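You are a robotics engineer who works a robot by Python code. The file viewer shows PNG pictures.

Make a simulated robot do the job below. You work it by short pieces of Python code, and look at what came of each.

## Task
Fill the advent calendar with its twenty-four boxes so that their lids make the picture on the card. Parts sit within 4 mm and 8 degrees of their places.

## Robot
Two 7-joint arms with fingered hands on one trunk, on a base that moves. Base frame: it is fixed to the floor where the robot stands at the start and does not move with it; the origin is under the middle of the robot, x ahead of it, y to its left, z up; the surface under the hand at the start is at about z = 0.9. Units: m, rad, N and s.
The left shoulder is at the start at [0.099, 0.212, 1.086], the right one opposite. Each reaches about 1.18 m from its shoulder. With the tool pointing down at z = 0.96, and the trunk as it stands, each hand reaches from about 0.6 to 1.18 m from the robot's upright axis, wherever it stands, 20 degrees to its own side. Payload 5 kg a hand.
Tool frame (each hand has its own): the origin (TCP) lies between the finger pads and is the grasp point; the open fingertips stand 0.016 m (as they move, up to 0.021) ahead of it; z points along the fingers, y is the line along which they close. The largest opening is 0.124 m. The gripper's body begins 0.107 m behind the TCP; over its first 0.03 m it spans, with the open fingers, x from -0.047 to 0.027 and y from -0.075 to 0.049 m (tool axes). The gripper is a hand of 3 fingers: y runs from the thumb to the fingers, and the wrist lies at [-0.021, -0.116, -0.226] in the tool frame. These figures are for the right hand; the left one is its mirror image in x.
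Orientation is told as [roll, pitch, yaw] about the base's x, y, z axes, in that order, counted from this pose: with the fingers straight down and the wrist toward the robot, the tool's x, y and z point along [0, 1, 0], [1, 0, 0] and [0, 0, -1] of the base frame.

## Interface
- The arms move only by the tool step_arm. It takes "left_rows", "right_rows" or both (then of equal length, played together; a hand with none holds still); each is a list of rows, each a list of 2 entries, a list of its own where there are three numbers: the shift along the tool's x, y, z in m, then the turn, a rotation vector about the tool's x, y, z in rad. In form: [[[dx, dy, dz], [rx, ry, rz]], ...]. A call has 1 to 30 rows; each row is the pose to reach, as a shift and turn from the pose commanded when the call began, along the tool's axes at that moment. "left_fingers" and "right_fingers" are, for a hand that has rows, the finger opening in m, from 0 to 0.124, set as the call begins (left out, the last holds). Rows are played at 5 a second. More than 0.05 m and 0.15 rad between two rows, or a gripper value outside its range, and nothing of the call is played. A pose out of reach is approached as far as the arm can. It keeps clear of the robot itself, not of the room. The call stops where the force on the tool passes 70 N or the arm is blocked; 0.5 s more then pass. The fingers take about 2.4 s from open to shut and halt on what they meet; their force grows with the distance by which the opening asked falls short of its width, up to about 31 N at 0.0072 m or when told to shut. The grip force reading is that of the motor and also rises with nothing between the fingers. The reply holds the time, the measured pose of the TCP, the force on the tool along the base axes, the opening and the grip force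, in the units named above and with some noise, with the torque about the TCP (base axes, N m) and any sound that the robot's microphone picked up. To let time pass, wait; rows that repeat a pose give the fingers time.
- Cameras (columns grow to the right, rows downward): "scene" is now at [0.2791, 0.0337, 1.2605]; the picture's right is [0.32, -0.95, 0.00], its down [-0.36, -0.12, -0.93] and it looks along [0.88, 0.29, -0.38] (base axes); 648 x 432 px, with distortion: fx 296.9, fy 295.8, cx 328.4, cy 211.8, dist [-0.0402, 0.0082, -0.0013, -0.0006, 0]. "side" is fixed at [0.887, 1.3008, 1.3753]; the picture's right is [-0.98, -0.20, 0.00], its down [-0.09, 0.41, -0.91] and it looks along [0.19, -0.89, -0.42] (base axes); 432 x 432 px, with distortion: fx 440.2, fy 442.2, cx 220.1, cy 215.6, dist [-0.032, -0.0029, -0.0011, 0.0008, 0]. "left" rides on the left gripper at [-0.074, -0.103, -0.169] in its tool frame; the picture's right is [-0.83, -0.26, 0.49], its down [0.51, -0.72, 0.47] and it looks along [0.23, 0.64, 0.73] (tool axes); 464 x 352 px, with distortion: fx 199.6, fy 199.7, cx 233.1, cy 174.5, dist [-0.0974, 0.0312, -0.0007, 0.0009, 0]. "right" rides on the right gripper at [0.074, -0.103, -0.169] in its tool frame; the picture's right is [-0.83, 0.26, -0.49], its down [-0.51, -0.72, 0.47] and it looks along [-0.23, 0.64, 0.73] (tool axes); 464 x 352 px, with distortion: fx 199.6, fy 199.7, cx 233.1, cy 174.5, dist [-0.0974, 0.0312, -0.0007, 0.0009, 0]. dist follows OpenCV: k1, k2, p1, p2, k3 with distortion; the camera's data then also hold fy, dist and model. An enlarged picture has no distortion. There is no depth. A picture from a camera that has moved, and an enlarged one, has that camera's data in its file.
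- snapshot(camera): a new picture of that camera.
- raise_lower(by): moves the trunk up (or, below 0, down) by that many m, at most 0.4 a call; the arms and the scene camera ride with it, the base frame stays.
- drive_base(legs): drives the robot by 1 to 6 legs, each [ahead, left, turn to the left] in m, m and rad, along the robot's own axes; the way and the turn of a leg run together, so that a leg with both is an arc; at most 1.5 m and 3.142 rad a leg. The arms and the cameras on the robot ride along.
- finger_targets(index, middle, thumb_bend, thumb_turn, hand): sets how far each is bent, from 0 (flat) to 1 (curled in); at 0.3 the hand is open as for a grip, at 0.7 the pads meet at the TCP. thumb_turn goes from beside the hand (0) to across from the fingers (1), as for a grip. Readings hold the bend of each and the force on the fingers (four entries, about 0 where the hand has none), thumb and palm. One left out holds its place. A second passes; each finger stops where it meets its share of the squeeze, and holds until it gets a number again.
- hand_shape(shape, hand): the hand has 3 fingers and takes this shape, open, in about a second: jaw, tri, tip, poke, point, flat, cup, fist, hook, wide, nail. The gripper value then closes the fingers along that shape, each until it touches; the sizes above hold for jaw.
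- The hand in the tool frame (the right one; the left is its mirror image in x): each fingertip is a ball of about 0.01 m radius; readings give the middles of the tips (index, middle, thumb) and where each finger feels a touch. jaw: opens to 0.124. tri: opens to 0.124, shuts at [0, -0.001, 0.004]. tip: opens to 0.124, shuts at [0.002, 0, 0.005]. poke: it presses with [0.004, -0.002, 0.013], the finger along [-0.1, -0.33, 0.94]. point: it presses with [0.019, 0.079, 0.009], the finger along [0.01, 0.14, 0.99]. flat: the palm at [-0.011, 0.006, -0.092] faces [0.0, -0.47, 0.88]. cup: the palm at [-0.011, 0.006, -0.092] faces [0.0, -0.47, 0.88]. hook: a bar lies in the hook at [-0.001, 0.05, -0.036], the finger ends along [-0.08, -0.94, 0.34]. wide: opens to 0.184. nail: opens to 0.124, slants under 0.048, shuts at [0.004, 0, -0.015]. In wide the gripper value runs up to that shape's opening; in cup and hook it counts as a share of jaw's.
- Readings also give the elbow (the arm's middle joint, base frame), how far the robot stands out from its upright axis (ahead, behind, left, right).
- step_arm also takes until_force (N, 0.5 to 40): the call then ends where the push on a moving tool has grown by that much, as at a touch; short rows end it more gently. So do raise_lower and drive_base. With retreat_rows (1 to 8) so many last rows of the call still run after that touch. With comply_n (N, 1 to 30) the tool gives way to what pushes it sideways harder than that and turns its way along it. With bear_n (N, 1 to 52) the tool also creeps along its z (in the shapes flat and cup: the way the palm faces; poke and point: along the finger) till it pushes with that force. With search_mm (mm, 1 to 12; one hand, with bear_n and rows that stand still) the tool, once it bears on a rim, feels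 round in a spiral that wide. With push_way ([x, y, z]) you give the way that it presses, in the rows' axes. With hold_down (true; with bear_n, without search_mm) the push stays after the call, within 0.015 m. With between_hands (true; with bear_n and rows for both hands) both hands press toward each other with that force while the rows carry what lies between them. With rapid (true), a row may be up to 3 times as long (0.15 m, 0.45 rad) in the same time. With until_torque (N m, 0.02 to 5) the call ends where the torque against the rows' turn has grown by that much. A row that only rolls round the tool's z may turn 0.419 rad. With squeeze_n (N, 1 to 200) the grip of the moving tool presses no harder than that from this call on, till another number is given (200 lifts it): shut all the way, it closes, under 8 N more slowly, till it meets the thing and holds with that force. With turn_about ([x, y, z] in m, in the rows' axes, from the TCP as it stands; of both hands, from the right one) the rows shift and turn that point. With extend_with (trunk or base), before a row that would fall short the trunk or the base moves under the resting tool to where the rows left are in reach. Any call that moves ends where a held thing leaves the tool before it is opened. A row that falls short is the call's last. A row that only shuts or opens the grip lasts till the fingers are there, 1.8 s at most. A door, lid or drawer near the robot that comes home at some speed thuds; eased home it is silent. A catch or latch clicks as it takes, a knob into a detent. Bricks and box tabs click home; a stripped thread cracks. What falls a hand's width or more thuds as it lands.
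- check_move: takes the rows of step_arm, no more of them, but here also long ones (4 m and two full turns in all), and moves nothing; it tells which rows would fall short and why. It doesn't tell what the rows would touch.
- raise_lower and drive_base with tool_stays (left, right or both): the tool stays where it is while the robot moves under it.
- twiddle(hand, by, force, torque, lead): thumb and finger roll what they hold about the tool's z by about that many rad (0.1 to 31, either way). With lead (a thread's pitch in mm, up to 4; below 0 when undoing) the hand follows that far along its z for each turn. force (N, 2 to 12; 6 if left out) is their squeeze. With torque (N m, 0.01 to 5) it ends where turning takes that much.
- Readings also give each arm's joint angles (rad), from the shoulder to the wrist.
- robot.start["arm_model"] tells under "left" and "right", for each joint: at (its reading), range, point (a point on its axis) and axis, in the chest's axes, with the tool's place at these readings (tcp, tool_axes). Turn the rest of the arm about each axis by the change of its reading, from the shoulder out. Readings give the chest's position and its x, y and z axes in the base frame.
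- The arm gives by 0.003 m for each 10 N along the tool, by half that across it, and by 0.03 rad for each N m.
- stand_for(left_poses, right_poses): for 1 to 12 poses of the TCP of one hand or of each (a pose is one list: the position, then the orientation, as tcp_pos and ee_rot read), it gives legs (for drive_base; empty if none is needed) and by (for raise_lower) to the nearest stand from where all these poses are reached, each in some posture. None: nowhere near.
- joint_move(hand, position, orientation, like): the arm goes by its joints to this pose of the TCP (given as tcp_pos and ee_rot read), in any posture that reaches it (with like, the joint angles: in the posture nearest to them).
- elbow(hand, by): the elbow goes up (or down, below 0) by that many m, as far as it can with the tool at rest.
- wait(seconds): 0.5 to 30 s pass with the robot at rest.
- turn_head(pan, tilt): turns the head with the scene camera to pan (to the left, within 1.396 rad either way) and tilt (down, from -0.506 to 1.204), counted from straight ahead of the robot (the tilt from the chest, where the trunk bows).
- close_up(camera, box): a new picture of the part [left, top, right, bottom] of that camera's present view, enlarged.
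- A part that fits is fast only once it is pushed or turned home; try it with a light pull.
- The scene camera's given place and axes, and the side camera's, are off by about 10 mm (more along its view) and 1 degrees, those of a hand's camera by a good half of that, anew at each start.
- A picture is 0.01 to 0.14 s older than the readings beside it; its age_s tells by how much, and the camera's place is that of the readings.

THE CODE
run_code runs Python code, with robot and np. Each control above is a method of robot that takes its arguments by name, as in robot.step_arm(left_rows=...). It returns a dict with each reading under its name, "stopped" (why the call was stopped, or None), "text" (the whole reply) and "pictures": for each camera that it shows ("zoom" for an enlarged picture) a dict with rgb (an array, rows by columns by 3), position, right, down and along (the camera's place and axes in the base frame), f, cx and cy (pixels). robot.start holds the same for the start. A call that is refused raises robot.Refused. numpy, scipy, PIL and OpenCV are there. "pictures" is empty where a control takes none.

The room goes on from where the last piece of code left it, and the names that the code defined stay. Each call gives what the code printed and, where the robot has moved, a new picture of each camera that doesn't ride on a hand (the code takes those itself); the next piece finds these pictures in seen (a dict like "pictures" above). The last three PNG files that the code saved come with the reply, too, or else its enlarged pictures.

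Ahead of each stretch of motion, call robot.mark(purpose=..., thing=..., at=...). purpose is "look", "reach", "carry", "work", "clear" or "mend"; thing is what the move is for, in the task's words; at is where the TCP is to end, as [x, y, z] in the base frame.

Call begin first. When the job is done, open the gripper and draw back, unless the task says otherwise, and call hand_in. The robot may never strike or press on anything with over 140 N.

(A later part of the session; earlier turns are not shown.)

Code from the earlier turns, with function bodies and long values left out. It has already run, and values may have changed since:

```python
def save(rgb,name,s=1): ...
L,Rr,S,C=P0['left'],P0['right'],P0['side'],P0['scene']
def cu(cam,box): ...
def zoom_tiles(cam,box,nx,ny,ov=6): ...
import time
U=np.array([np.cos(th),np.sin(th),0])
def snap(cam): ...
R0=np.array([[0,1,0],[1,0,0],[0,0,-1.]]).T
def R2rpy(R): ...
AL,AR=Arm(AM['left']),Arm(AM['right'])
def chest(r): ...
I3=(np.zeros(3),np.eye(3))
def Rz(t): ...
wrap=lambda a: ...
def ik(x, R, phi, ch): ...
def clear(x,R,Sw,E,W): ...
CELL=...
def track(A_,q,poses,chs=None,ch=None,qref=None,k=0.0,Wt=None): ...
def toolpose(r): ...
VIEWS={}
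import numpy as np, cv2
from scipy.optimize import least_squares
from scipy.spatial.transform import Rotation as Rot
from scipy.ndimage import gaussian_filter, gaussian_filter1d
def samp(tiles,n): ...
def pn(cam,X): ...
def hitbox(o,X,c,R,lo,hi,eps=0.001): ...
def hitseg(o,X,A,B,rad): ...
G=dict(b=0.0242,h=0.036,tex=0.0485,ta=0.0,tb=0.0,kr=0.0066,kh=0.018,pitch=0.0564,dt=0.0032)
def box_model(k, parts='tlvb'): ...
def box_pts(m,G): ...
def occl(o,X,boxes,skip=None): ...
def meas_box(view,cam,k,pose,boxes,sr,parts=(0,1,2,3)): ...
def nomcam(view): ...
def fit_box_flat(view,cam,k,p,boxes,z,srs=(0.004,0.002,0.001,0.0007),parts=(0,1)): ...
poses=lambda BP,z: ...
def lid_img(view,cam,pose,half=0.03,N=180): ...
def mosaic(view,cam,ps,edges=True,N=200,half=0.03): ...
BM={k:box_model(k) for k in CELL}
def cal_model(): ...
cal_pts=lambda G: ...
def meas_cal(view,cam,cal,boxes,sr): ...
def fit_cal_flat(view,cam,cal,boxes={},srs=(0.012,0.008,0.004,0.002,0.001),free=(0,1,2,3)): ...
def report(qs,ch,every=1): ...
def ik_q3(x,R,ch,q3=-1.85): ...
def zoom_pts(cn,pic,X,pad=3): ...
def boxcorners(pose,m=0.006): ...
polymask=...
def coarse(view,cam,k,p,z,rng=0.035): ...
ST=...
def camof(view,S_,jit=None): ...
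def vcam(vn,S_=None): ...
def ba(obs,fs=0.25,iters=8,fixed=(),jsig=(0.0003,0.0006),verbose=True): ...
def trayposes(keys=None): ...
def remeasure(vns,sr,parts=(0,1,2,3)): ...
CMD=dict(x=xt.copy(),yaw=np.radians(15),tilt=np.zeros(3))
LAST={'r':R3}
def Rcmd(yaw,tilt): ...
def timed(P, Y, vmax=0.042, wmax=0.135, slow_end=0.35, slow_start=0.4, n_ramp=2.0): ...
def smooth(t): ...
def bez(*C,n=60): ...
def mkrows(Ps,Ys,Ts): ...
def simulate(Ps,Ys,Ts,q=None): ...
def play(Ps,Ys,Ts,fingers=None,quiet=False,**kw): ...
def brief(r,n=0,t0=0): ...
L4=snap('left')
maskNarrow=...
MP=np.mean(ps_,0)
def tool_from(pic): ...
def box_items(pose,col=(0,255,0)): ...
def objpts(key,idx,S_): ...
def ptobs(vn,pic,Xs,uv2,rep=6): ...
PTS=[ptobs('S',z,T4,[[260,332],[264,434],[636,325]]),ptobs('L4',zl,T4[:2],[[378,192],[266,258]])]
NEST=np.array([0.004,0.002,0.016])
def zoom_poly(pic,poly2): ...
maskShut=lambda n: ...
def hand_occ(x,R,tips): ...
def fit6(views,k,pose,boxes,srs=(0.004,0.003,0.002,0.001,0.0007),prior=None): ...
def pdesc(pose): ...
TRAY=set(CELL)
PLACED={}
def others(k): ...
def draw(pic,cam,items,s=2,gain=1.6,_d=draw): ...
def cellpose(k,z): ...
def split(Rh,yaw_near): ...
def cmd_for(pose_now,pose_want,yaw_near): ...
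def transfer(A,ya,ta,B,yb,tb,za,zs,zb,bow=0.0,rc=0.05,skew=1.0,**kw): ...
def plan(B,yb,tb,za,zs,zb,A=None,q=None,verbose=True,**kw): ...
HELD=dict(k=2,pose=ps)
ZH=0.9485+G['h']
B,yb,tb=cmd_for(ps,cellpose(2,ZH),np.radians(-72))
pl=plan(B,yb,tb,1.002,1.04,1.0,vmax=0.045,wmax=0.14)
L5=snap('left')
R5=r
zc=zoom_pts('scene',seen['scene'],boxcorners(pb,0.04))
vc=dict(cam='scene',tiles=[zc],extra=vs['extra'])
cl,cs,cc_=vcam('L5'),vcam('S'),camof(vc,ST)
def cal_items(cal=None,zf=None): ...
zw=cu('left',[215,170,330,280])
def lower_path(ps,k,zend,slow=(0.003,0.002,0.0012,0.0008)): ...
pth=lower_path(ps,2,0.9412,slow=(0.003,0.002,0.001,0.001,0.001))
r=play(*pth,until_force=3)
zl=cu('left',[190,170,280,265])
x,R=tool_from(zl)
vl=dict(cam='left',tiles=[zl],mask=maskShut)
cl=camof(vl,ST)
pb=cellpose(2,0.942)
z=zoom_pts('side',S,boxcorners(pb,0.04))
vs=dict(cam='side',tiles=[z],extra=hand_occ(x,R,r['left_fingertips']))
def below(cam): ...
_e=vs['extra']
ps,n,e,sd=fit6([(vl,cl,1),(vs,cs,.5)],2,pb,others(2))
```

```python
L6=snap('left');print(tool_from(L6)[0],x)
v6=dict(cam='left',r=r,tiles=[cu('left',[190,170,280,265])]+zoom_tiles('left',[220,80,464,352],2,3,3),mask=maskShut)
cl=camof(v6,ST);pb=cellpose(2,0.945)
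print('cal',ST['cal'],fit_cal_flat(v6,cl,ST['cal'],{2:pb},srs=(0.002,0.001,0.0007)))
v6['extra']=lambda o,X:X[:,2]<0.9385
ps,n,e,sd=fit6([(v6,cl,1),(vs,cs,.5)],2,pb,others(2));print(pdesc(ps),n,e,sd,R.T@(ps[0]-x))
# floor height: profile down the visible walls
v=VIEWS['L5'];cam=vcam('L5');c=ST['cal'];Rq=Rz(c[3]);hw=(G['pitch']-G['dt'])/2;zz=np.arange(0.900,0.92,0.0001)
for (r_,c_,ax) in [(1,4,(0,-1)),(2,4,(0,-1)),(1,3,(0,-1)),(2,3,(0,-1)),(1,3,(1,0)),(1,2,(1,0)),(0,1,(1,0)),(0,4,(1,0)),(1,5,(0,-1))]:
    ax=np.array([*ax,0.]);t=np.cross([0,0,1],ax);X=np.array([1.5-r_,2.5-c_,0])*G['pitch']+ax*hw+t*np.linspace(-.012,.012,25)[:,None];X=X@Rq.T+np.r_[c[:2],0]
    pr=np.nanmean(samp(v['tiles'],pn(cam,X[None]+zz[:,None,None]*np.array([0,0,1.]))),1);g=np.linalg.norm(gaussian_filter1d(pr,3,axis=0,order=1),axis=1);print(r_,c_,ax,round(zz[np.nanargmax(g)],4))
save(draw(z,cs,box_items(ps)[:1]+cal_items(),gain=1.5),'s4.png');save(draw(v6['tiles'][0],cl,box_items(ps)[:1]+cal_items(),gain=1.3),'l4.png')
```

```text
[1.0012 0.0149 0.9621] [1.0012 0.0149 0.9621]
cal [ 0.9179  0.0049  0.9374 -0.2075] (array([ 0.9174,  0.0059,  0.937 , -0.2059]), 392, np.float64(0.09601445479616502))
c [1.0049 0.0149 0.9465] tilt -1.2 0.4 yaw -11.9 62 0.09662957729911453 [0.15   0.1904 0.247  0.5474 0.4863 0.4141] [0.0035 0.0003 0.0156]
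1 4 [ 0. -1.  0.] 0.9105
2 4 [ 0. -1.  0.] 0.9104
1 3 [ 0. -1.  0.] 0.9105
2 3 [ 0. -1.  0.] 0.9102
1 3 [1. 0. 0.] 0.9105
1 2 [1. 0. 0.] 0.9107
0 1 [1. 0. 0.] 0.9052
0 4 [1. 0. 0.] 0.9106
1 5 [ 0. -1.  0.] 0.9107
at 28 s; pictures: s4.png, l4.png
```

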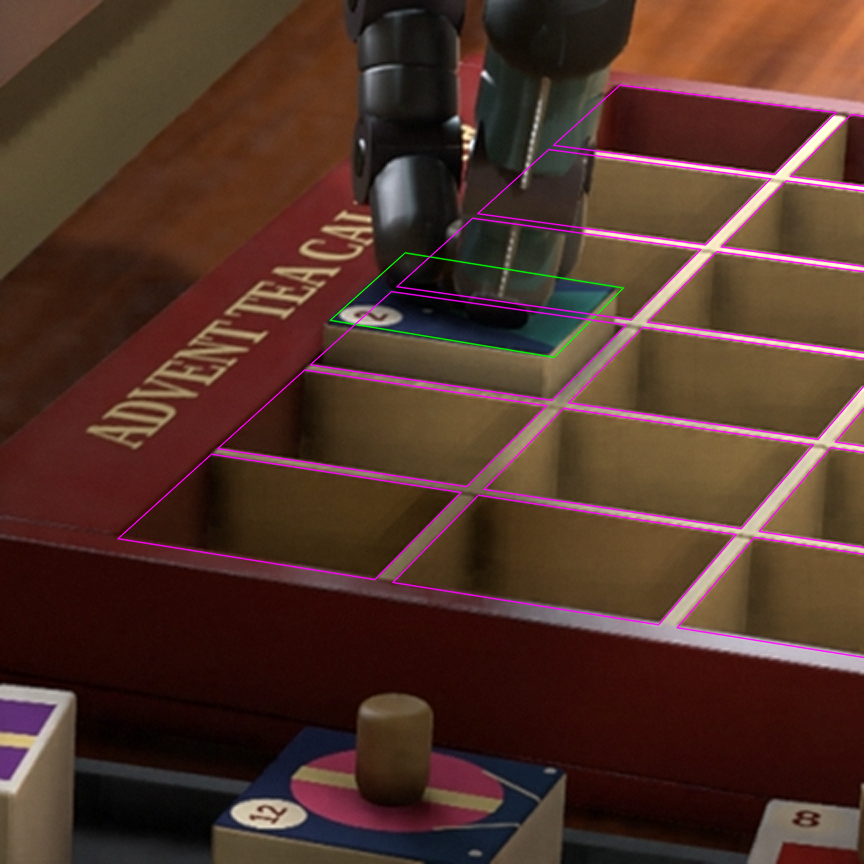

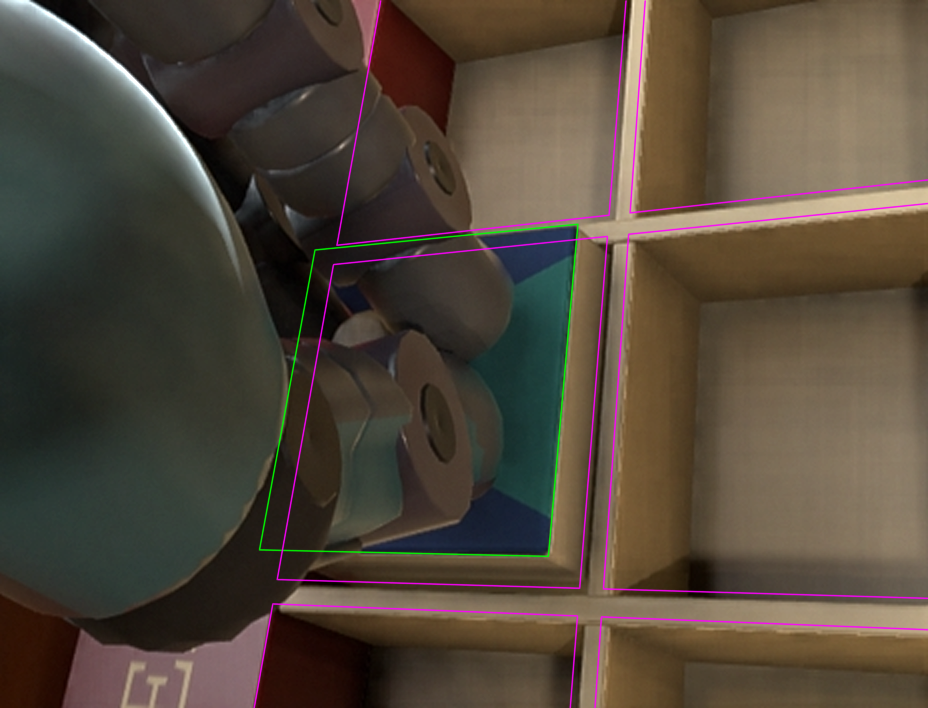

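```python
ZP=0.9459
def sync_cmd(yaw,tilt):
    Rc_=Rcmd(yaw,tilt);tp=np.array(LAST['r']['left_fingertips']);est=[];rng=np.random.default_rng(0)
    for i in range(8):
        d=rng.uniform(-.002,.002,3);o=robot.check_move(left_rows=[[d.tolist(),[0,0,0]]])['left fingertips at the last pose, as now bent (base frame)']
        est+=list(np.array(o)-(tp+d)@Rc_.T)
    return np.mean(est,0),np.std(est,0)
xs,sd=sync_cmd(pth[1][-1],pth[2][-1]);print(xs,sd,pth[0][-4:])
CMD.update(x=np.r_[pth[0][-1][:2],xs[2]],yaw=float(pth[1][-1]),tilt=pth[2][-1].copy())
robot.mark(purpose='clear',thing='box 2 (tower spire)',at=CMD['x'].tolist())
r=play([CMD['x']],[CMD['yaw']],[CMD['tilt']],fingers=0.032);print(r['left_fingertips'],r['left_finger forces'])
PLACED[2]=cellpose(2,ZP);HELD=None
zl=cu('left',[190,170,280,265]);save(np.clip(zl['rgb']*1.5,0,255),'l4.png',2)
ch3=chest(r);YG=np.radians(np.arange(-190,151,10.))
def static(xy,z,yaws,q3):
    ph=np.radians(np.arange(60,135,1.0));Y,Ph=np.meshgrid(yaws,ph,indexing='ij');R=Rz(Y)@R0;x=np.broadcast_to(np.r_[xy,z],Y.shape+(3,))
    q,Sw,E,W,ok=ik(x,R,Ph,ch3);i=abs(q[...,2]-q3).argmin(1);j=np.arange(len(yaws));q,E,W,R,x=q[j,i],E[j,i],W[j,i],R[j,i],x[j,i]
    q[:,6]=np.unwrap(q[:,6]);q[:,6]-=2*np.pi*np.round(q[np.argmin(abs(yaws+0.4)),6]/(2*np.pi))
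    m=np.minimum(q-AL.rng[:,0],AL.rng[:,1]-q).min(1);c1,c2=clear(x,R,Sw,E,W)
    return np.minimum.reduce([c1,c2+0.015,(q[:,3]-0.3)*0.15,m*0.2])
print('yaw    ',' '.join('%4d'%round(np.degrees(y)) for y in YG))
for k in sorted(TRAY,key=lambda k:CELL[k]):
    d=np.degrees(wrap(ST['cal'][3]-ST[('t',k)][2]))
    print('%2d pick'%k,' '.join('%4d'%max(-9,round(s*1e3)) for s in static(ST[('t',k)][:2],0.958,YG,-1.78)),'turn %.0f'%d)
    print('  ',*CELL[k],'',' '.join('%4d'%max(-9,round(s*1e3)) for s in static(cellpose(k,0)[0][:2],0.962,YG,-1.78)))
```

```text
0   38   58   71   67   61   56   52   48   45   44   43   43   45   47   51   55   60   63   58   39   22    7   -9   -9   -9   -9   -9
20 pick   -1   14   16   20   29   42   56   71   86   93  102  112  130  137  128  118  108   96   85   75   64   58   54   55   60   69   76   64   52   42   35   28   23    9   -9 turn 172
   0 3    -9   -9   -9   -9   -9   -9   -9    8   44   58   63   63   67   62   57   54   51   49   49   49   51   53   56   61   61   57   51   34   -9   -9   -9   -9   -9   -9   -9
24 pick   -9   -9   -9   -9   -9   -9   -9   -9   -9   -9   39   61   62   57   53   49   47   45   44   45   46   49   52   56   61   50   29   10   -7   -9   -9   -9   -9   -9   -9 turn -95
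   0 4    -9   -9   -9   -9   -9   -9   -9   -9   32   56   59   63   66   64   60   56   54   52   51   52   53   56   59   57   55   49   28   -9   -9   -9   -9   -9   -9   -9   -9
12 pick   16   20   21   26   35   46   60   77   95  104  113  118  108   97   87   77   66   56   48   41   38   40   47   54   63   73   66   53   43   36   28   22   10   -9   -9 turn -0
   0 5    -9   -9   -9   -9   -9   -9   -9   -9   -3   44   56   61   61   63   63   59   56   55   54   55   56   58   55   50   45   14   -9   -9   -9   -9   -9   -9   -9   -9   -9
 1 pick   40   48   60   71   85  102  121  116  114  116  122  133  137  116   94   73   55   42   38   44   37   22   13   12   21   28   35   36   40   36   28    2   -9   -9   -9 turn 170
   1 0    13   14   18   23   31   42   56   73   91  101  103   93   83   73   65   59   54   50   50   52   55   61   65   74   79   65   52   41   34   26   20   16   -4   -9   -9
17 pick   -9   -9   -9   -9   -9   -9   -9   -9   -9   -9   -9   -9   23   23   28   96  112  126  139  139  144  148  152  155  154  137  122  111  120  113   97   83   71   61   51 turn 92
   1 1    -9   -8   11   25   34   45   59   69   78   89   93   95   85   76   69   62   59   57   55   56   59   64   70   70   67   60   48   38   30   24   18   13   -5   -9   -9
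 5 pick   -9   -9   -9   -9   -9    3   26   46   63   80   89   94  111  132  144  140  138  136  131  119  107   96   87   82   80   82   88   77   63   52   43   35   29   22   12 turn -106
   1 2    -9   -9   -9   14   36   48   59   62   68   77   84   85   86   81   74   68   63   61   60   61   64   68   68   67   66   55   46   36   28   21   16   11    2   -9   -9
14 pick   -9   -9   -9   -9   -9   -9   -9   -9   -9   -9   -9   -9   -9   -9   -9   31   52   79  100  113  123  130  135  137  136  133  127  118  107   93   75   52   17   -9   -9 turn 91
   1 3    -9   -9   -9   -9   21   47   57   62   63   66   72   78   79   81   79   72   69   65   64   64   64   64   68   67   65   54   43   35   27   20   14   -7   -9   -9   -9
 3 pick   -9   -6   17   40   53   62   -9   58   62   70   80   95  112  126  120  116  110  110  111  113  117  122  125  128  109   87   65   46   27   13    3   -1   -1    9   19 turn 171
   1 4    -9   -9   -9   -9   -9   28   54   58   62   65   68   67   69   71   68   68   68   68   64   64   64   63   62   64   62   53   42   33   27   14   -9   -9   -9   -9   -9
18 pick   -4   20   43   51   59   70   83   96   83   88   96  109  122  137  140  136  134  134  132  134  126  121  117  113   92   72   51   35   24   18   24   52   42   18   -5 turn 106
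   1 5    -9   -9   -9   -9   -9   -9   34   54   59   64   64   66   68   65   67   67   68   64   64   64   63   61   59   56   56   52   44   32   -9   -9   -9   -9   -9   -9   -9
 7 pick   -9   -9   -9   -9   -9   -9   -9   -9   -9    7   40   63   71   78   97  122  142  148  162  147  171  152  168  158  153  145  125  107   91   78   65   54   45   37   29 turn 86
   2 0    36   47   62   67   75   87   94  101   95   85   77   66   54   44   35   26   22   20   18   20   24   29   35   43   53   53   41   32   27   21    4   -9   -9   -9   -9
 4 pick   -9   -9   -9   -9   -9   -9   -9   -9   -9    6   38   60   63   68   82  102  140  151  161  169  175  179  181  181  157  148  135  116   99   84   72   60   51   41   33 turn 170
   2 1    38   51   62   63   67   74   85   90   95   86   75   65   56   47   39   33   27   25   25   26   28   32   39   46   55   48   38   29   24   19   -2   -9   -9   -9   -9
13 pick   -9   -9   -9    3   26   32   38   44   53   65   62   60  105  119  132  145  147  146  147  148  149  154  156  145  126  108   93   83   91   92   78   65   55   47   40 turn 92
   2 2    38   52   61   63   65   67   70   79   85   87   82   70   61   53   43   37   33   29   29   30   33   37   43   50   55   43   35   27   20   18   -6   -9   -9   -9   -9
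11 pick   -9    7   31   37   46   57   72   89   94   87   84   83  138  155  166  166  166  163  163  161  154  150  147  130  117  114  117   99   81   68   56   49   41   29    6 turn 176
   2 3    36   51   56   58   61   63   66   69   75   79   80   76   67   57   49   43   37   34   33   34   36   40   45   51   53   41   33   25   19   14   -6   -9   -9   -9   -9
15 pick   34   42   52   65   82  100  114  110  109  112  120  135  118  102   91   88   91   80   65   53   43   32   25   22   23   24   30   39   40   32   29    7   -9   -9   -9 turn -91
   2 4    26   36   49   54   58   62   65   67   66   69   73   73   71   62   52   46   41   38   35   35   36   39   45   51   51   40   31   25   18   13    0   -9   -9   -9   -9
23 pick   57   69   72   73   73   75   77   78   81   62   43   28   19   12    8    7   -5   -9   -9   -9   -9   -9   -9   -9   -9   -9   -4    3   12   -1   -9   -9   -9   -9   -9 turn -91
   2 5    -9   -9   16   40   53   58   60   63   65   68   65   67   68   65   55   48   43   38   36   36   36   39   42   48   51   40   31   24   18   12    8    3   -9   -9   -9
 6 pick   -9   -9   -9   -4   19   41   49   60   69   64   86   97  109  115  107  100   99   97   97   98  101  109  115  122  130  111   90   69   51   35   24   15   16   23   50 turn 7
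   3 0    50   63   81   90   95   94   85   77   68   57   46   36   27   19   10    4    1   -3   -3   -1   -1    2    7   14   22   31   31   26   21    1   -9   -9   -9   -9   -9
19 pick   29   33   42   52   65   81  100  107  103  103  106  115  131  155  136  121  111  107  111  104   92   84   76   66   60   58   59   61   52   42   36   30    9   -9   -9 turn 82
   3 1    54   68   73   79   85   87   89   78   68   58   46   34   25   17    9    5    3   -1    0    1    4    5   10   17   27   36   28   21   18   -7   -9   -9   -9   -9   -9
 8 pick   40   50   62   77   94  111  110  108  103   99   94   89   83   75   64   52   40   29   17    9    6    3    3    8   16   26   37   39   31   27   10   -9   -9   -9   -9 turn 82
   3 2    57   67   67   69   74   82   84   83   73   62   52   41   29   21   15    8    6    4    2    3    6   10   15   21   28   34   26   20   13   -9   -9   -9   -9   -9   -9
10 pick   -9   -9   -9   -9   -9   -9   -9   -9   -9   20   47   59   60   55   50   47   44   42   42   42   44   46   50   54   59   47   27    7   -9   -9   -9   -9   -9   -9   -9 turn -8
   3 3    57   62   63   64   65   68   74   81   79   69   57   46   36   25   19   14    9    7    7    7   10   13   17   23   30   30   24   18    9   -9   -9   -9   -9   -9   -9
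16 pick   49   59   71   85  103  115  121  125  127  119   98   78   56   35   17    8   11   16   -3   -9   -9   -9   -9   -7    1   -3   -2    5   11   18   -2   -9   -9   -9   -9 turn -5
   3 4    56   60   61   63   65   66   68   70   71   72   62   51   39   31   24   17   13   11    8    8   10   12   18   23   30   29   23   18    9   -9   -9   -9   -9   -9   -9
 9 pick   -9   -9   -9   -9   -9   -9   -9   -9   -9   -9   -9   -9   -9   -9   23   55   77   94  107  118  125  130  132  131  128  122  113   96   79   65   42   -9   -9   -9   -9 turn 8
   3 5    52   55   57   60   63   65   67   65   66   68   65   53   43   35   26   20   16   11   10    9   10   12   16   22   27   29   21   17   13   -9   -9   -9   -9   -9   -9
at 30 s; pictures: scene, side, l4.png
```

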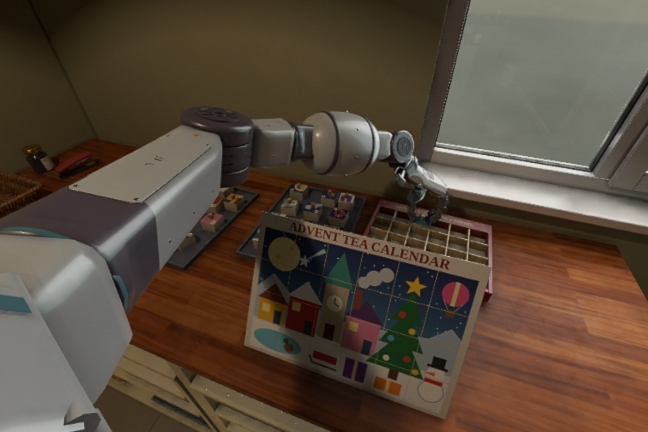

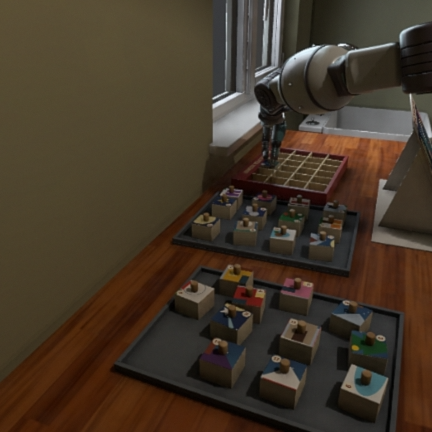

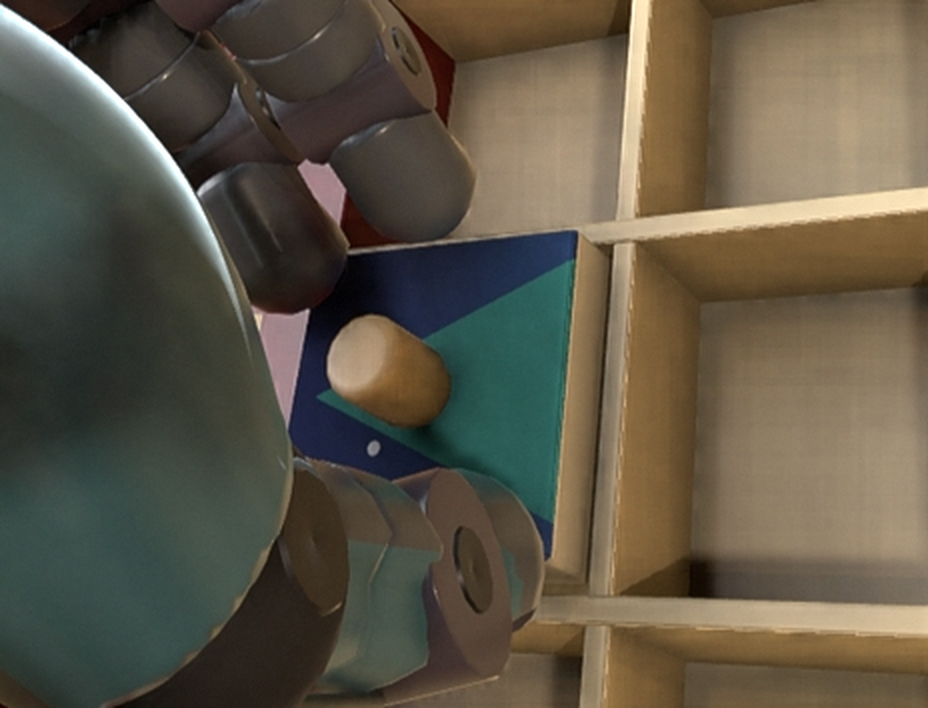

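```python
print(CMD,xs,LAST['r']['left_tcp_pos'],LAST['r']['left_fingertips'])
# batched least-motion tracker
A0=AL.fk(np.zeros(7),I3)
def bfk(Q,ch):
    n=len(Q);R=np.broadcast_to(ch[1],(n,3,3));t=np.broadcast_to(ch[0],(n,3));P=np.empty((n,7,3));A=np.empty((n,7,3))
    for i in range(7):
        a=A0[3][i];p=A0[2][i];K=np.array([[0,-a[2],a[1]],[a[2],0,-a[0]],[-a[1],a[0],0]])
        P[:,i]=R@p+t;A[:,i]=R@a
        Rn=R@(np.eye(3)+np.sin(Q[:,i])[:,None,None]*K+(1-np.cos(Q[:,i]))[:,None,None]*(K@K));t=P[:,i]-Rn@p;R=Rn
    return R@A0[0]+t,R@A0[1],P,A
def bsim(Q,paths,ch):
    n=len(paths);m=max(len(p[0]) for p in paths);pad=lambda a:np.concatenate([a,np.repeat(a[-1:],m-len(a),0)])
    X=np.array([pad(p[0]) for p in paths]);Rt=Rz(np.array([pad(p[1]) for p in paths]))@R0
    Q=np.array(np.broadcast_to(Q,(n,7)));O=np.empty((n,m,4))
    for j in range(m):
        for g in (0.34,0.5,1,1):
            x,R,P,A=bfk(Q,ch);J=np.concatenate([np.cross(A,x[:,None]-P),A],2).transpose(0,2,1);E=Rt[:,j]@R.transpose(0,2,1)
            e=np.c_[X[:,j]-x,0.5*np.stack([E[:,2,1]-E[:,1,2],E[:,0,2]-E[:,2,0],E[:,1,0]-E[:,0,1]],1)]*g
            Q=Q+(J.transpose(0,2,1)@np.linalg.solve(J@J.transpose(0,2,1)+1e-4*np.eye(6),e[...,None]))[...,0]
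        c1,c2=clear(x,R,P[:,1],P[:,3],P[:,5]);O[:,j]=np.stack([c1,c2+0.015,(Q[:,3]-0.3)*0.15,np.minimum(Q-AL.rng[:,0],AL.rng[:,1]-Q).min(1)*0.2],1)
    return Q,O
Z3=np.zeros(3);KW=dict(vmax=0.045,wmax=0.142)
VAR=[(0,1,0),(-0.04,1,0),(0.04,1,0),(0,1.8,0),(0,0.2,0),(-0.04,1.8,0.02),(-0.04,0.2,0.02),(0,1,0.05),(-0.08,1,0.03)]
def best_paths(Qs,ends,ch,za,zs,zb,tail=0.0):
    # ends: list of (A,ya,ta,B,yb,tb); returns per end the best variant
    paths=[];QQ=[]
    for q,e in zip(Qs,ends):
        for bow,skew,dz in VAR: paths.append(transfer(*e,za,zs+dz,zb,bow=bow,skew=skew,**KW));QQ.append(q)
    ext=[(np.r_[p[0],p[0][-1:]-[0,0,tail]],np.r_[p[1],p[1][-1:]]) for p in paths]
    Q,O=bsim(np.array(QQ),ext,ch);out=[];nv=len(VAR)
    for i in range(len(ends)):
        c=[]
        for j in range(nv):
            t=i*nv+j;sc=O[t].min();c.append(len(paths[t][0])*0.2+pen(sc)+pen(O[t,2:].min())*0.5+0.1*(j>0))
        j=int(np.argmin(c));t=i*nv+j;out.append(dict(cost=c[j],path=paths[t],q=Q[t],O=O[t].min(0),var=VAR[j]))
    return out
pen=lambda s:(max(0,0.055-s)/0.01)**2*0.5
def options(k,q,x0,y0,ch,t0=Z3,yaws=None):
    p=ST[('t',k)];d=wrap(ST['cal'][3]-p[2]-np.radians(3));cand=[]
    yaws=np.radians(np.arange(-190,121,10.)) if yaws is None else yaws
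    sp=static(p[:2],0.958,yaws,-1.9)
    for dd in (d,d-2*np.pi*np.sign(d)):
        if abs(dd)>3.6: continue
        sq=static(cellpose(k,0)[0][:2],0.962,yaws+dd,-1.9)
        cand+=[(min(a,b),y,y+dd) for a,b,y in zip(sp,sq,yaws) if min(a,b)>0.005 and -3.2<y+dd<2.0]
    cand=sorted(cand,reverse=True)[:9]
    g=[np.r_[p[:2],ST['zl'][0]]-Rcmd(y,Z3)@NEST for _,y,_ in cand]
    a=best_paths([q]*len(cand),[(x0,y0,t0,gi,c[1],Z3) for gi,c in zip(g,cand)],ch,0.985,1.012,0.985)
    h=[cellpose(k,ZH)[0]-Rcmd(c[2],Z3)@NEST for c in cand]
    b=best_paths([o['q'] for o in a],[(gi,c[1],Z3,hi,c[2],Z3) for gi,hi,c in zip(g,h,cand)],ch,1.002,1.04,1.0,tail=0.038)
    res=[dict(k=k,cost=i['cost']+j['cost'],yp=c[1],yq=c[2],a=i,b=j,x=hi-[0,0,0.038]) for i,j,c,hi in zip(a,b,cand,h)]
    return sorted(res,key=lambda o:o['cost'])
def oshow(o): print('box %2d'%o['k'],CELL[o['k']],'pick %4.0f place %4.0f'%(np.degrees(o['yp']),np.degrees(o['yq'])),'rows',len(o['a']['path'][0]),len(o['b']['path'][0]),(o['a']['O']*1e3).round().astype(int),(o['b']['O']*1e3).round().astype(int),'q3 %.2f %.2f'%(o['a']['q'][2],o['b']['q'][2]),'cost %.1f'%o['cost'])
ORDER=[22,12,10,24,20,5,21,17,14,18,3,1,7,13,4,11,15,6,16,19,8,23,9]
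t0=time.time();q=np.array(LAST['r']['left_joint angles']);x_,y_=CMD['x'],CMD['yaw']
for k in ORDER:
    o=options(k,q,x_,y_,ch3)[0];oshow(o);q,x_,y_=o['b']['q'],o['x'],o['yq']
print(time.time()-t0)
```

```text
{'x': array([1.0016, 0.016 , 0.9629]), 'yaw': -1.342833888396358, 'tilt': array([ 0.0076, -0.0358,  0.    ])} [1.0018 0.0163 0.9629] [1.0017, 0.0152, 0.9637] [[-0.0083, 0.0257, 0.0052], [0.0147, 0.026, 0.0042], [0.0, -0.0291, 0.0042]]
box 22 (0, 0) pick   40 place  -55 rows 19 17 [ 72  54 121 101] [102  53 138 102] q3 -2.06 -1.89 cost 7.2
box 12 (0, 5) pick  -70 place  -73 rows 9 15 [105  57 148 136] [ 63  78 101 153] q3 -1.75 -1.79 cost 4.8
box 10 (3, 3) pick  -80 place  -91 rows 15 14 [ 71  63  80 132] [ 55  63  83 134] q3 -1.57 -1.77 cost 5.8
box 24 (0, 4) pick   40 place  -58 rows 21 17 [ 62  55 143 138] [ 57  55 129 136] q3 -1.83 -1.73 cost 7.6
box 20 (0, 3) pick -120 place   49 rows 15 26 [64 69 73 91] [56 63 76 73] q3 -1.43 -1.76 cost 8.3
box  5 (1, 2) pick   20 place  -89 rows 16 18 [ 63  65 101  73] [ 67 129 140 139] q3 -1.88 -1.64 cost 6.8
box 21 (0, 1) pick   90 place  -85 rows 27 27 [ 75 134 126 101] [ 57  74 109  96] q3 -1.86 -1.58 cost 10.8
box 17 (1, 1) pick  -60 place   29 rows 23 24 [65 75 61 29] [ 18 106  64  37] q3 -1.68 -1.47 cost 25.0
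box 14 (1, 3) pick  -40 place   48 rows 22 26 [ 24 107  44  58] [-3 99 48 25] q3 -1.48 -1.46 cost 40.6
box 18 (1, 5) pick -130 place  -27 rows 28 25 [  3 119 130  32] [ 60 115 132  59] q3 -1.66 -1.76 cost 25.6
box  3 (1, 4) pick -140 place   28 rows 26 27 [ 54 116 113  47] [ 40 114 116  38] q3 -1.83 -1.68 cost 13.4
box  1 (1, 0) pick -110 place   57 rows 22 26 [ 48 115 147  81] [ 61 123 159  54] q3 -1.71 -1.72 cost 10.1
box  7 (2, 0) pick  -30 place   53 rows 16 16 [ 64 124 145  56] [ 54 175 147  46] q3 -1.84 -1.73 cost 7.0
box 13 (2, 2) pick  -50 place   39 rows 19 22 [ 49 175 135  50] [ 44 168 137  51] q3 -2.06 -1.69 cost 9.5
box  4 (2, 1) pick   80 place -113 rows 20 29 [ 50 169 159  51] [ 68 149 146  95] q3 -1.71 -1.54 cost 9.9
box 11 (2, 3) pick   90 place  -97 rows 30 28 [ 71 149 148  67] [ 51 184 160  58] q3 -1.72 -1.58 cost 11.7
box 15 (2, 4) pick   10 place  -84 rows 18 17 [ 40 132 161 120] [ 47 189 168 114] q3 -1.80 -1.68 cost 9.0
box  6 (3, 0) pick -110 place -106 rows 26 21 [ 57 193  69  67] [ 54 216  72  59] q3 -1.76 -1.59 cost 9.4
box 16 (3, 4) pick  -90 place  -98 rows 10 15 [ 59 216 185 146] [ 51 241 181 144] q3 -1.63 -1.62 cost 5.1
box 19 (3, 1) pick -160 place  -81 rows 17 15 [ 58 118  98  33] [ 26 114 101  27] q3 -1.55 -1.64 cost 16.6
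box  8 (3, 2) pick -170 place  -91 rows 16 15 [ 32 109 120  41] [ 39 109 122  39] q3 -1.56 -1.63 cost 11.1
box 23 (2, 5) pick  -70 place -164 rows 11 18 [  4 237 199 121] [ 5 90 34 62] q3 -1.69 -1.58 cost 39.7
box  9 (3, 5) pick   40 place   45 rows 31 24 [35 90 39 65] [ 16 141 134  17] q3 -1.76 -1.68 cost 24.1
14.496890306472778
at 30 s; pictures: none, as the robot has not moved
```

```python
def lift_elbow(q,ch,by):
    x,R,P,A=AL.fk(q,ch);q=np.array(q,float);z0=P[3,2]
    for i in range(200):
        x_,R_,P,J=AL.jac(q,ch);n=np.linalg.svd(J)[2][-1];dz=AL.fk(q+n*1e-4,ch)[2][3,2]-P[3,2]
        if (P[3,2]-z0)*np.sign(by)>=abs(by): break
        q=q+n*np.sign(dz*by)*0.02;q=track(AL,q,[(x,R)],ch=ch)[0]
    return q
def run_order(order,q,x_,y_,show=True,thr=0.04):
    tot=0;out=[]
    for k in order:
        o=options(k,q,x_,y_,ch3)[0];by=0
        if min(o['a']['O'][0],o['b']['O'][0])<thr:
            for b in (0.05,0.10):
                o2=options(k,lift_elbow(q,ch3,b),x_,y_,ch3)[0];o2['cost']+=2.5+b*5
                if o2['cost']<o['cost']: o,by=o2,b
        if show: print('E%.2f'%by if by else '     ',end=' ');oshow(o)
        q,x_,y_=o['b']['q'],o['x'],o['yq'];tot+=o['cost'];out.append((k,by,o['cost']))
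    return tot,out
q=np.array(LAST['r']['left_joint angles'])
print(run_order([22,24,12,10,16,6,20,5,1,7,13,17,14,9,21,4,11,15,3,18,19,8,23],q,CMD['x'],CMD['yaw'])[0])
```

```text
box 22 (0, 0) pick   40 place  -55 rows 19 17 [ 72  54 121 101] [102  53 138 102] q3 -2.06 -1.89 cost 7.2
      box 24 (0, 4) pick   40 place  -58 rows 16 17 [107  53 143 103] [ 84  55 129 103] q3 -2.05 -1.88 cost 6.6
      box 12 (0, 5) pick  -70 place  -73 rows 13 15 [ 92  69 131 138] [ 57  78 101 161] q3 -1.71 -1.75 cost 5.6
      box 10 (3, 3) pick  -80 place  -91 rows 15 14 [ 65  63  80 137] [ 53  63  83 139] q3 -1.53 -1.73 cost 5.8
      box 16 (3, 4) pick -100 place -108 rows 14 15 [ 55 243 195 135] [ 53 221 170 136] q3 -1.68 -1.66 cost 5.8
      box  6 (3, 0) pick -110 place -106 rows 25 21 [ 56 221  69  67] [ 55 216  72  59] q3 -1.80 -1.63 cost 9.2
      box 20 (0, 3) pick -120 place   49 rows 11 26 [60 81 73 98] [61 63 76 75] q3 -1.56 -1.79 cost 7.4
      box  5 (1, 2) pick   20 place  -89 rows 16 18 [ 69  65 101  76] [ 71 129 140 130] q3 -1.92 -1.67 cost 6.8
      box  1 (1, 0) pick -140 place   27 rows 15 25 [ 79 134 142  88] [ 55 107 158  86] q3 -1.62 -1.66 cost 8.0
      box  7 (2, 0) pick  -40 place   43 rows 16 18 [ 55 108 132 103] [ 40 103 134  57] q3 -1.71 -1.68 cost 8.5
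      box 13 (2, 2) pick  -50 place   39 rows 21 23 [ 46 170 135  59] [ 45 168 137  53] q3 -2.05 -1.70 cost 10.1
      box 17 (1, 1) pick  -40 place   49 rows 24 24 [ 51 169  99  56] [ 49 113 102  54] q3 -2.12 -1.69 cost 10.2
E0.05 box 14 (1, 3) pick  -20 place   68 rows 22 25 [ 74 115  89  65] [ 81 120  91  44] q3 -2.24 -1.89 cost 13.2
      box  9 (3, 5) pick  -40 place  -35 rows 22 26 [ 83 120  61  49] [ 42 110  64  62] q3 -1.91 -2.06 cost 11.3
      box 21 (0, 1) pick  120 place  -55 rows 25 27 [ 51 123  79  67] [107  58  82  66] q3 -2.08 -1.97 cost 10.5
      box  4 (2, 1) pick   50 place -143 rows 19 29 [ 99  60 148  79] [ 83  99 112  82] q3 -2.17 -1.85 cost 9.6
      box 11 (2, 3) pick   20 place -167 rows 25 28 [ 82  99 114  84] [66 83 72 75] q3 -2.14 -1.84 cost 10.6
      box 15 (2, 4) pick  -70 place -164 rows 17 17 [74 83 75 78] [59 88 59 80] q3 -2.01 -1.83 cost 6.8
      box  3 (1, 4) pick -120 place   48 rows 24 27 [67 88 63 71] [ 54 121 118  52] q3 -2.01 -1.75 cost 10.4
      box 18 (1, 5) pick  -80 place   23 rows 24 25 [ 62 122 122  55] [ 58 115 134  92] q3 -2.08 -1.77 cost 10.0
E0.05 box 19 (3, 1) pick  -20 place   59 rows 19 15 [ 67 116 136  53] [ 57 224 203  56] q3 -2.30 -2.05 cost 9.6
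      box  8 (3, 2) pick  -30 place   49 rows 16 15 [ 49 223 205  49] [ 53 222 202  49] q3 -2.32 -2.07 cost 6.8
      box 23 (2, 5) pick   80 place  -14 rows 11 17 [ 31 229 204  41] [ 40 169 186  43] q3 -2.14 -2.08 cost 11.3
201.35341105427364
at 30 s; pictures: none, as the robot has not moved
```

```python
OPEN=0.022
maskRel=polymask(L4,[np.array([[0,290],[180,255],[300,218],[360,228],[430,295],[468,355],[485,400],[470,420],[440,420],[432,432],[440,440],[480,445],[499,475],[490,512],[430,535],[385,550],[245,465],[130,570],[0,680]])/2])
def hand_view(mask,wide=False):
    t=[cu('left',[195,175,285,265])]
    if wide: t+=[cu('left',b) for b in ([215,95,340,190],[270,175,395,270],[200,250,330,350],[320,250,450,350],[330,95,455,190])]
    return dict(cam='left',tiles=t,mask=mask,r=LAST['r'])
def arm_occ(x,R):
    r=LAST['r'];h_=hand_occ(x,R,r['left_fingertips']);_,_,P,_=AL.fk(r['left_joint angles'],chest(r))
    return lambda o,X:h_(o,X)|hitseg(o,X,P[5],P[3],0.085)|hitseg(o,X,P[3],P[1],0.075)|hitseg(o,X,x+R@MP,P[5],0.025)
def refine_cam(v,boxes,refs,srs=(0.0025,0.0012,0.0007)):
    jit=np.zeros(6)
    for sr in srs:
        cam=camof(v,ST,jit);Xs=[];Us=[];Ns=[]
        i,um,n=meas_cal(v,cam,ST['cal'],boxes,sr);Xs.append(objpts('cal',i,ST));Us.append(um);Ns.append(n);ng=len(i)
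        for k,ps in refs.items():
            if np.linalg.norm(ps[0]-cam[0])>0.36: continue
            i,um,n=meas_box(v,cam,k,ps,boxes,sr,(0,1));Xs.append(box_pts(BM[k],G)[i]@ps[1].T+ps[0]);Us.append(um);Ns.append(n)
        X,um,n=map(np.concatenate,(Xs,Us,Ns))
        if len(X)<20: return camof(v,ST),0,0,9
        D=np.linalg.norm(X-cam[0],axis=1)*1e3
        s=least_squares(lambda j:np.r_[((pn(camof(v,ST,j),X)-um)*n).sum(1)*D,j[:3]/0.001*0.3,j[3:]/0.002*0.3],jit,loss='cauchy',f_scale=max(0.25,sr*200),x_scale=1e-3);jit=s.x
    return camof(v,ST,jit),ng,len(X)-ng,float(np.median(abs(s.fun[:-6])))
def tool_true(v,cam):
    x,R=tool_from(v['tiles'][0]);c0=camof(v,ST);D=cam[1].T@c0[1];return cam[0]+D@(x-c0[0]),D@R
mm=lambda a:np.round(np.asarray(a)*1e3,1)
PICS={};STAT=[]
NAMES={22:'moon',21:'shooting star',2:'tower spire',20:'cloud',24:'tree star',12:'balloon',1:'mountain and red roof',17:'white roof',5:'clock',14:'purple roof',3:'upper tree',18:'mountain',7:'yellow house',4:'red house',13:'tower door',11:'pink house',15:'lower tree',23:"snowman's hat",6:'pond',19:'duck',8:'sled',10:'purple gift',16:'orange gift',9:"snowman's body"}
nm_=lambda k:'box %d (%s)'%(k,NAMES[k])
def check(pth):
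    t=robot.check_move(left_rows=mkrows(*pth))['text'];assert t.startswith('every row is in reach'),t
def run_path(pth,**kw):
    n=len(pth[0])
    if n<=30: check(pth);return play(*pth,**kw)
    h_=n-24
    a=tuple(p[:h_] for p in pth);check(a);r=play(*a,**kw)
    if r['stopped']: return r
    a=tuple(p[h_:] for p in pth);check(a);return play(*a,**kw)
def reach(k,o=None):
    r=LAST['r'];o=o or options(k,np.array(r['left_joint angles']),CMD['x'],CMD['yaw'],chest(r),CMD['tilt'])[0];oshow(o)
    assert min(o['a']['O'][0],o['b']['O'][0])>0.034 and min(o['a']['O'].min(),o['b']['O'].min())>0.028,'tight'
    CUR.clear();CUR.update(k=k,o=o);pth=o['a']['path']
    robot.mark(purpose='reach',thing=nm_(k),at=pth[0][-1].tolist())
    r=run_path(pth,quiet=True);assert r['stopped'] is None
    look_pick(k)
def look_pick(k):
    r=LAST['r'];v=hand_view(maskRel);cam=camof(v,ST);x,R=tool_from(v['tiles'][0]);p0=trayposes([k])[k]
    ps,n,e,sd=fit6([(v,cam,1)],k,p0,others(k),srs=(0.003,0.002,0.001,0.0007));p,n2,e2=fit_box_flat(v,cam,k,ST[('t',k)],others(k),ST['zl'][0],srs=(0.003,0.002,0.001,0.0007),parts=(0,1,2,3))
    pf=(np.r_[p[:2],ST['zl'][0]],Rz(p[2]));CUR.update(pose=pf,rel=R.T@(pf[0]-x));PICS['pick']=draw(v['tiles'][0],cam,box_items(pf)[:1]+box_items(pf)[2:],s=1,gain=2)
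    print('  at knob: track',mm(x-CMD['x']),'lid in tool',mm(CUR['rel']),'6dof',mm(R.T@(ps[0]-x)),'vs map',mm(pf[0]-p0[0])[:2],'n',n2,'e %.2f'%e2,'F',r['left_ft_force'],'q3 %.2f'%r['left_joint angles'][2])
    assert n2>35 and abs(CUR['rel']-NEST).max()<0.004
CUR={}
def grip(sq=14):
    k=CUR['k'];d=CUR['rel']-NEST;d=np.where(abs(d)>np.array([0.001,0.001,0.0008]),d,0);x1=CMD['x']+Rcmd(CMD['yaw'],CMD['tilt'])@d
    robot.mark(purpose='reach',thing=nm_(k),at=x1.tolist())
    r=play([x1],[CMD['yaw']],[CMD['tilt']],fingers=0.0,squeeze_n=sq,quiet=True);assert r['stopped'] is None
    look_grip()
def look_grip():
    k=CUR['k'];r=LAST['r'];v=hand_view(maskShut);cam=camof(v,ST);x,R=tool_from(v['tiles'][0]);c0=x+R@np.array([0.0036,0.0012,0.016]);c0[2]=ST['zl'][0]+0.0005;best=None
    for dy in (3,-4,10):
        o=fit6([(v,cam,1)],k,(c0,Rz(np.radians(dy))@CUR['pose'][1]),others(k),srs=(0.003,0.002,0.001,0.0007))
        if best is None or o[1]>best[1]: best=o
    ps,n,e,sd=best;dy=np.degrees(Rot.from_matrix(ps[1]@CUR['pose'][1].T).as_rotvec());CUR.update(pose=ps,inhand=(R.T@(ps[0]-x),R.T@ps[1]))
    PICS['grip']=draw(v['tiles'][0],cam,box_items(ps)[:2],s=1,gain=2)
    print('  gripped: f',r['left_finger forces'],'lid in tool',mm(CUR['inhand'][0]),'turned',dy.round(1),'n',n,'e %.2f'%e,'track',mm(x-CMD['x']))
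    f=r['left_finger forces'];assert n>40 and min(f[0],f[1],f[4])>2 and abs(dy[:2]).max()<6 and CUR['inhand'][0][2]<0.019
def show(*names):
    save(np.concatenate([PICS[n][:350,:464] if PICS[n].shape[0]>=350 else np.pad(PICS[n],((0,350-PICS[n].shape[0]),(0,0),(0,0)))[:,:464] for n in names],1),'steps.png')
# record where box 2 ended
def look_placed(k):
    v=hand_view(maskRel,True);guess=cellpose(k,ZP);refs={j:p for j,p in PLACED.items() if j!=k};allb={**others(k),k:guess}
    cam,ng,nb,e0=refine_cam(v,allb,refs);v['extra']=lambda o,X:X[:,2]<0.9385
    ps,n,e,sd=fit6([(v,cam,1)],k,guess,allb,srs=(0.0025,0.0015,0.001,0.0007));p,n2,e2=fit_box_flat(v,cam,k,np.r_[guess[0][:2],ST['cal'][3]],allb,ZP,srs=(0.0025,0.0015,0.001,0.0007))
    PLACED[k]=(np.r_[p[:2],ZP],Rz(p[2]));x,R=tool_true(v,cam)
    PICS['placed']=draw(v['tiles'][0],cam,box_items(PLACED[k])[:1]+cal_items(),s=1,gain=1.5)
    print('  placed: off',mm(PLACED[k][0]-guess[0])[:2],'yaw %.1f'%np.degrees(wrap(p[2]-ST['cal'][3])),'n',n2,'e %.2f'%e2,'| 6dof dz %.1f'%((ps[0][2]-ZP)*1e3),'tilt',np.degrees(ps[1][:2,2]).round(1),'| grid',ng,nb,'%.2f'%e0,'track',mm(x-CMD['x']),'camfix',mm(x-tool_from(v['tiles'][0])[0]))
    assert n2>35 and e2<0.2 and abs(ps[0][2]-ZP)<0.003
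    return v
_m=maskRel;maskRel=maskNarrow;look_placed(2);maskRel=_m
robot.mark(purpose='reach',thing=nm_(22),at=trayposes([22])[22][0].tolist())
o=options(22,np.array(LAST['r']['left_joint angles']),CMD['x'],CMD['yaw'],chest(LAST['r']),CMD['tilt'])[0];oshow(o);CUR.update(k=22,o=o);pth=o['a']['path'];print(pth[0][[0,1,2,3,4,-5,-4,-3,-2,-1]])
robot.mark(purpose='reach',thing=nm_(22),at=pth[0][-1].tolist())
r=run_path(pth,fingers=OPEN)
look_pick(22);show('placed','pick')
```

```text
placed: off [-0.4 -0.7] yaw 0.4 n 35 e 0.12 | 6dof dz 0.1 tilt [-2.1 -2.2] | grid 379 0 0.10 track [ 0.3 -2.2 -0.3] camfix [ 0.5 -0.9  0.5]
Traceback (most recent call last):
  File "code40", line 79, in <module>
    _m=maskRel;maskRel=maskNarrow;look_placed(2);maskRel=_m
                                  ~~~~~~~~~~~^^^
  File "code40", line 77, in look_placed
    assert n2>35 and e2<0.2 and abs(ps[0][2]-ZP)<0.003
           ^^^^^^^^^^^^^^^^^^^^^^^^^^^^^^^^^^^^^^^^^^^
AssertionError
at 30 s; pictures: 197_zoom.png, 198_zoom.png, 199_zoom.png
```

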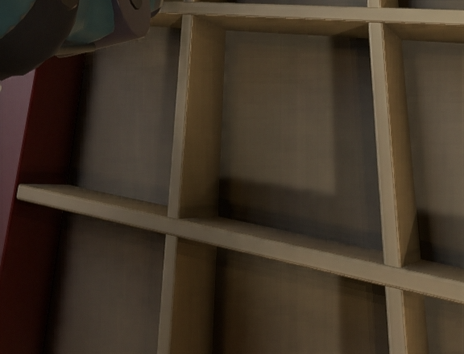

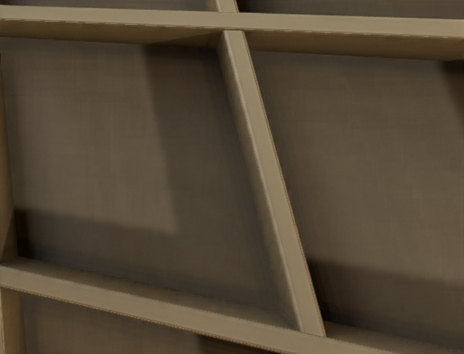

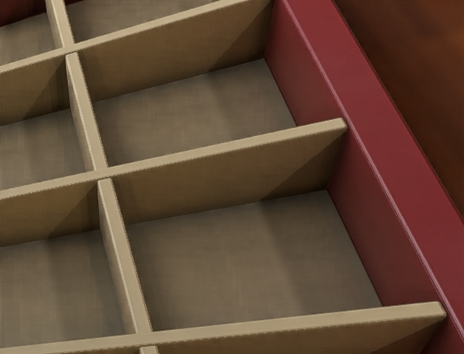

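```python
maskRel=_m
def look_placed(k):
    v=hand_view(maskRel,True);guess=cellpose(k,ZP);refs={j:p for j,p in PLACED.items() if j!=k};allb={**others(k),k:guess}
    cam,ng,nb,e0=refine_cam(v,allb,refs);v['extra']=lambda o,X:X[:,2]<0.9385
    ps,n,e,sd=fit6([(v,cam,1)],k,guess,allb,srs=(0.0025,0.0015,0.001,0.0007));p,n2,e2=fit_box_flat(v,cam,k,np.r_[guess[0][:2],ST['cal'][3]],allb,ZP,srs=(0.0025,0.0015,0.001,0.0007))
    PLACED[k]=(np.r_[p[:2],ZP],Rz(p[2]));x,R=tool_true(v,cam)
    PICS['placed']=draw(v['tiles'][0],cam,box_items(PLACED[k])[:1]+cal_items(),s=1,gain=1.5)
    print('  placed: off',mm(PLACED[k][0]-guess[0])[:2],'yaw %.1f'%np.degrees(wrap(p[2]-ST['cal'][3])),'n',n2,'e %.2f'%e2,'| dz %.1f'%((ps[0][2]-ZP)*1e3),'| grid',ng,nb,'%.2f'%e0,'track',mm(x-CMD['x']),'camfix',mm(x-tool_from(v['tiles'][0])[0]))
    assert n2>20 and e2<0.25 and abs(ps[0][2]-ZP)<0.0035
o=options(22,np.array(LAST['r']['left_joint angles']),CMD['x'],CMD['yaw'],chest(LAST['r']),CMD['tilt'])[0];oshow(o);CUR.update(k=22,o=o);pth=o['a']['path'];print(pth[0][[0,1,2,3,4,-5,-4,-3,-2,-1]])
robot.mark(purpose='reach',thing=nm_(22),at=pth[0][-1].tolist())
r=run_path(pth,fingers=OPEN)
look_pick(22);show('placed','pick')
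```

```text
box 22 (0, 0) pick   40 place  -55 rows 19 17 [ 72  54 121 101] [102  53 138 102] q3 -2.06 -1.89 cost 7.2
[[1.0016 0.016  0.9775]
 [1.0033 0.0227 1.0013]
 [1.0095 0.0474 1.011 ]
 [1.0165 0.0755 1.012 ]
 [1.0236 0.1038 1.012 ]
 [1.0947 0.3866 1.0119]
 [1.1007 0.4103 1.0082]
 [1.1053 0.4287 0.9909]
 [1.1055 0.4294 0.9701]
 [1.1055 0.4294 0.9579]]
rows 19 dt 4.3 stop None tcp [1.1062, 0.4299, 0.9589] [-0.001, 0.001, 0.698] F [1.2, 0.8, -0.6] w 0.0216 0.0 q [ 1.74  1.   -2.03  1.2   1.03 -1.09  1.64] sw 112 card 0.125 wall 0.040
  at knob: track [-0.3  0.4 -0.1] lid in tool [ 3.3  2.1 15.9] 6dof [ 3.3  2.3 16.5] vs map [ 0.2 -0.1] n 40 e 0.06 F [1.2, 0.8, -0.6] q3 -2.03
at 34 s; pictures: scene, side, steps.png
```

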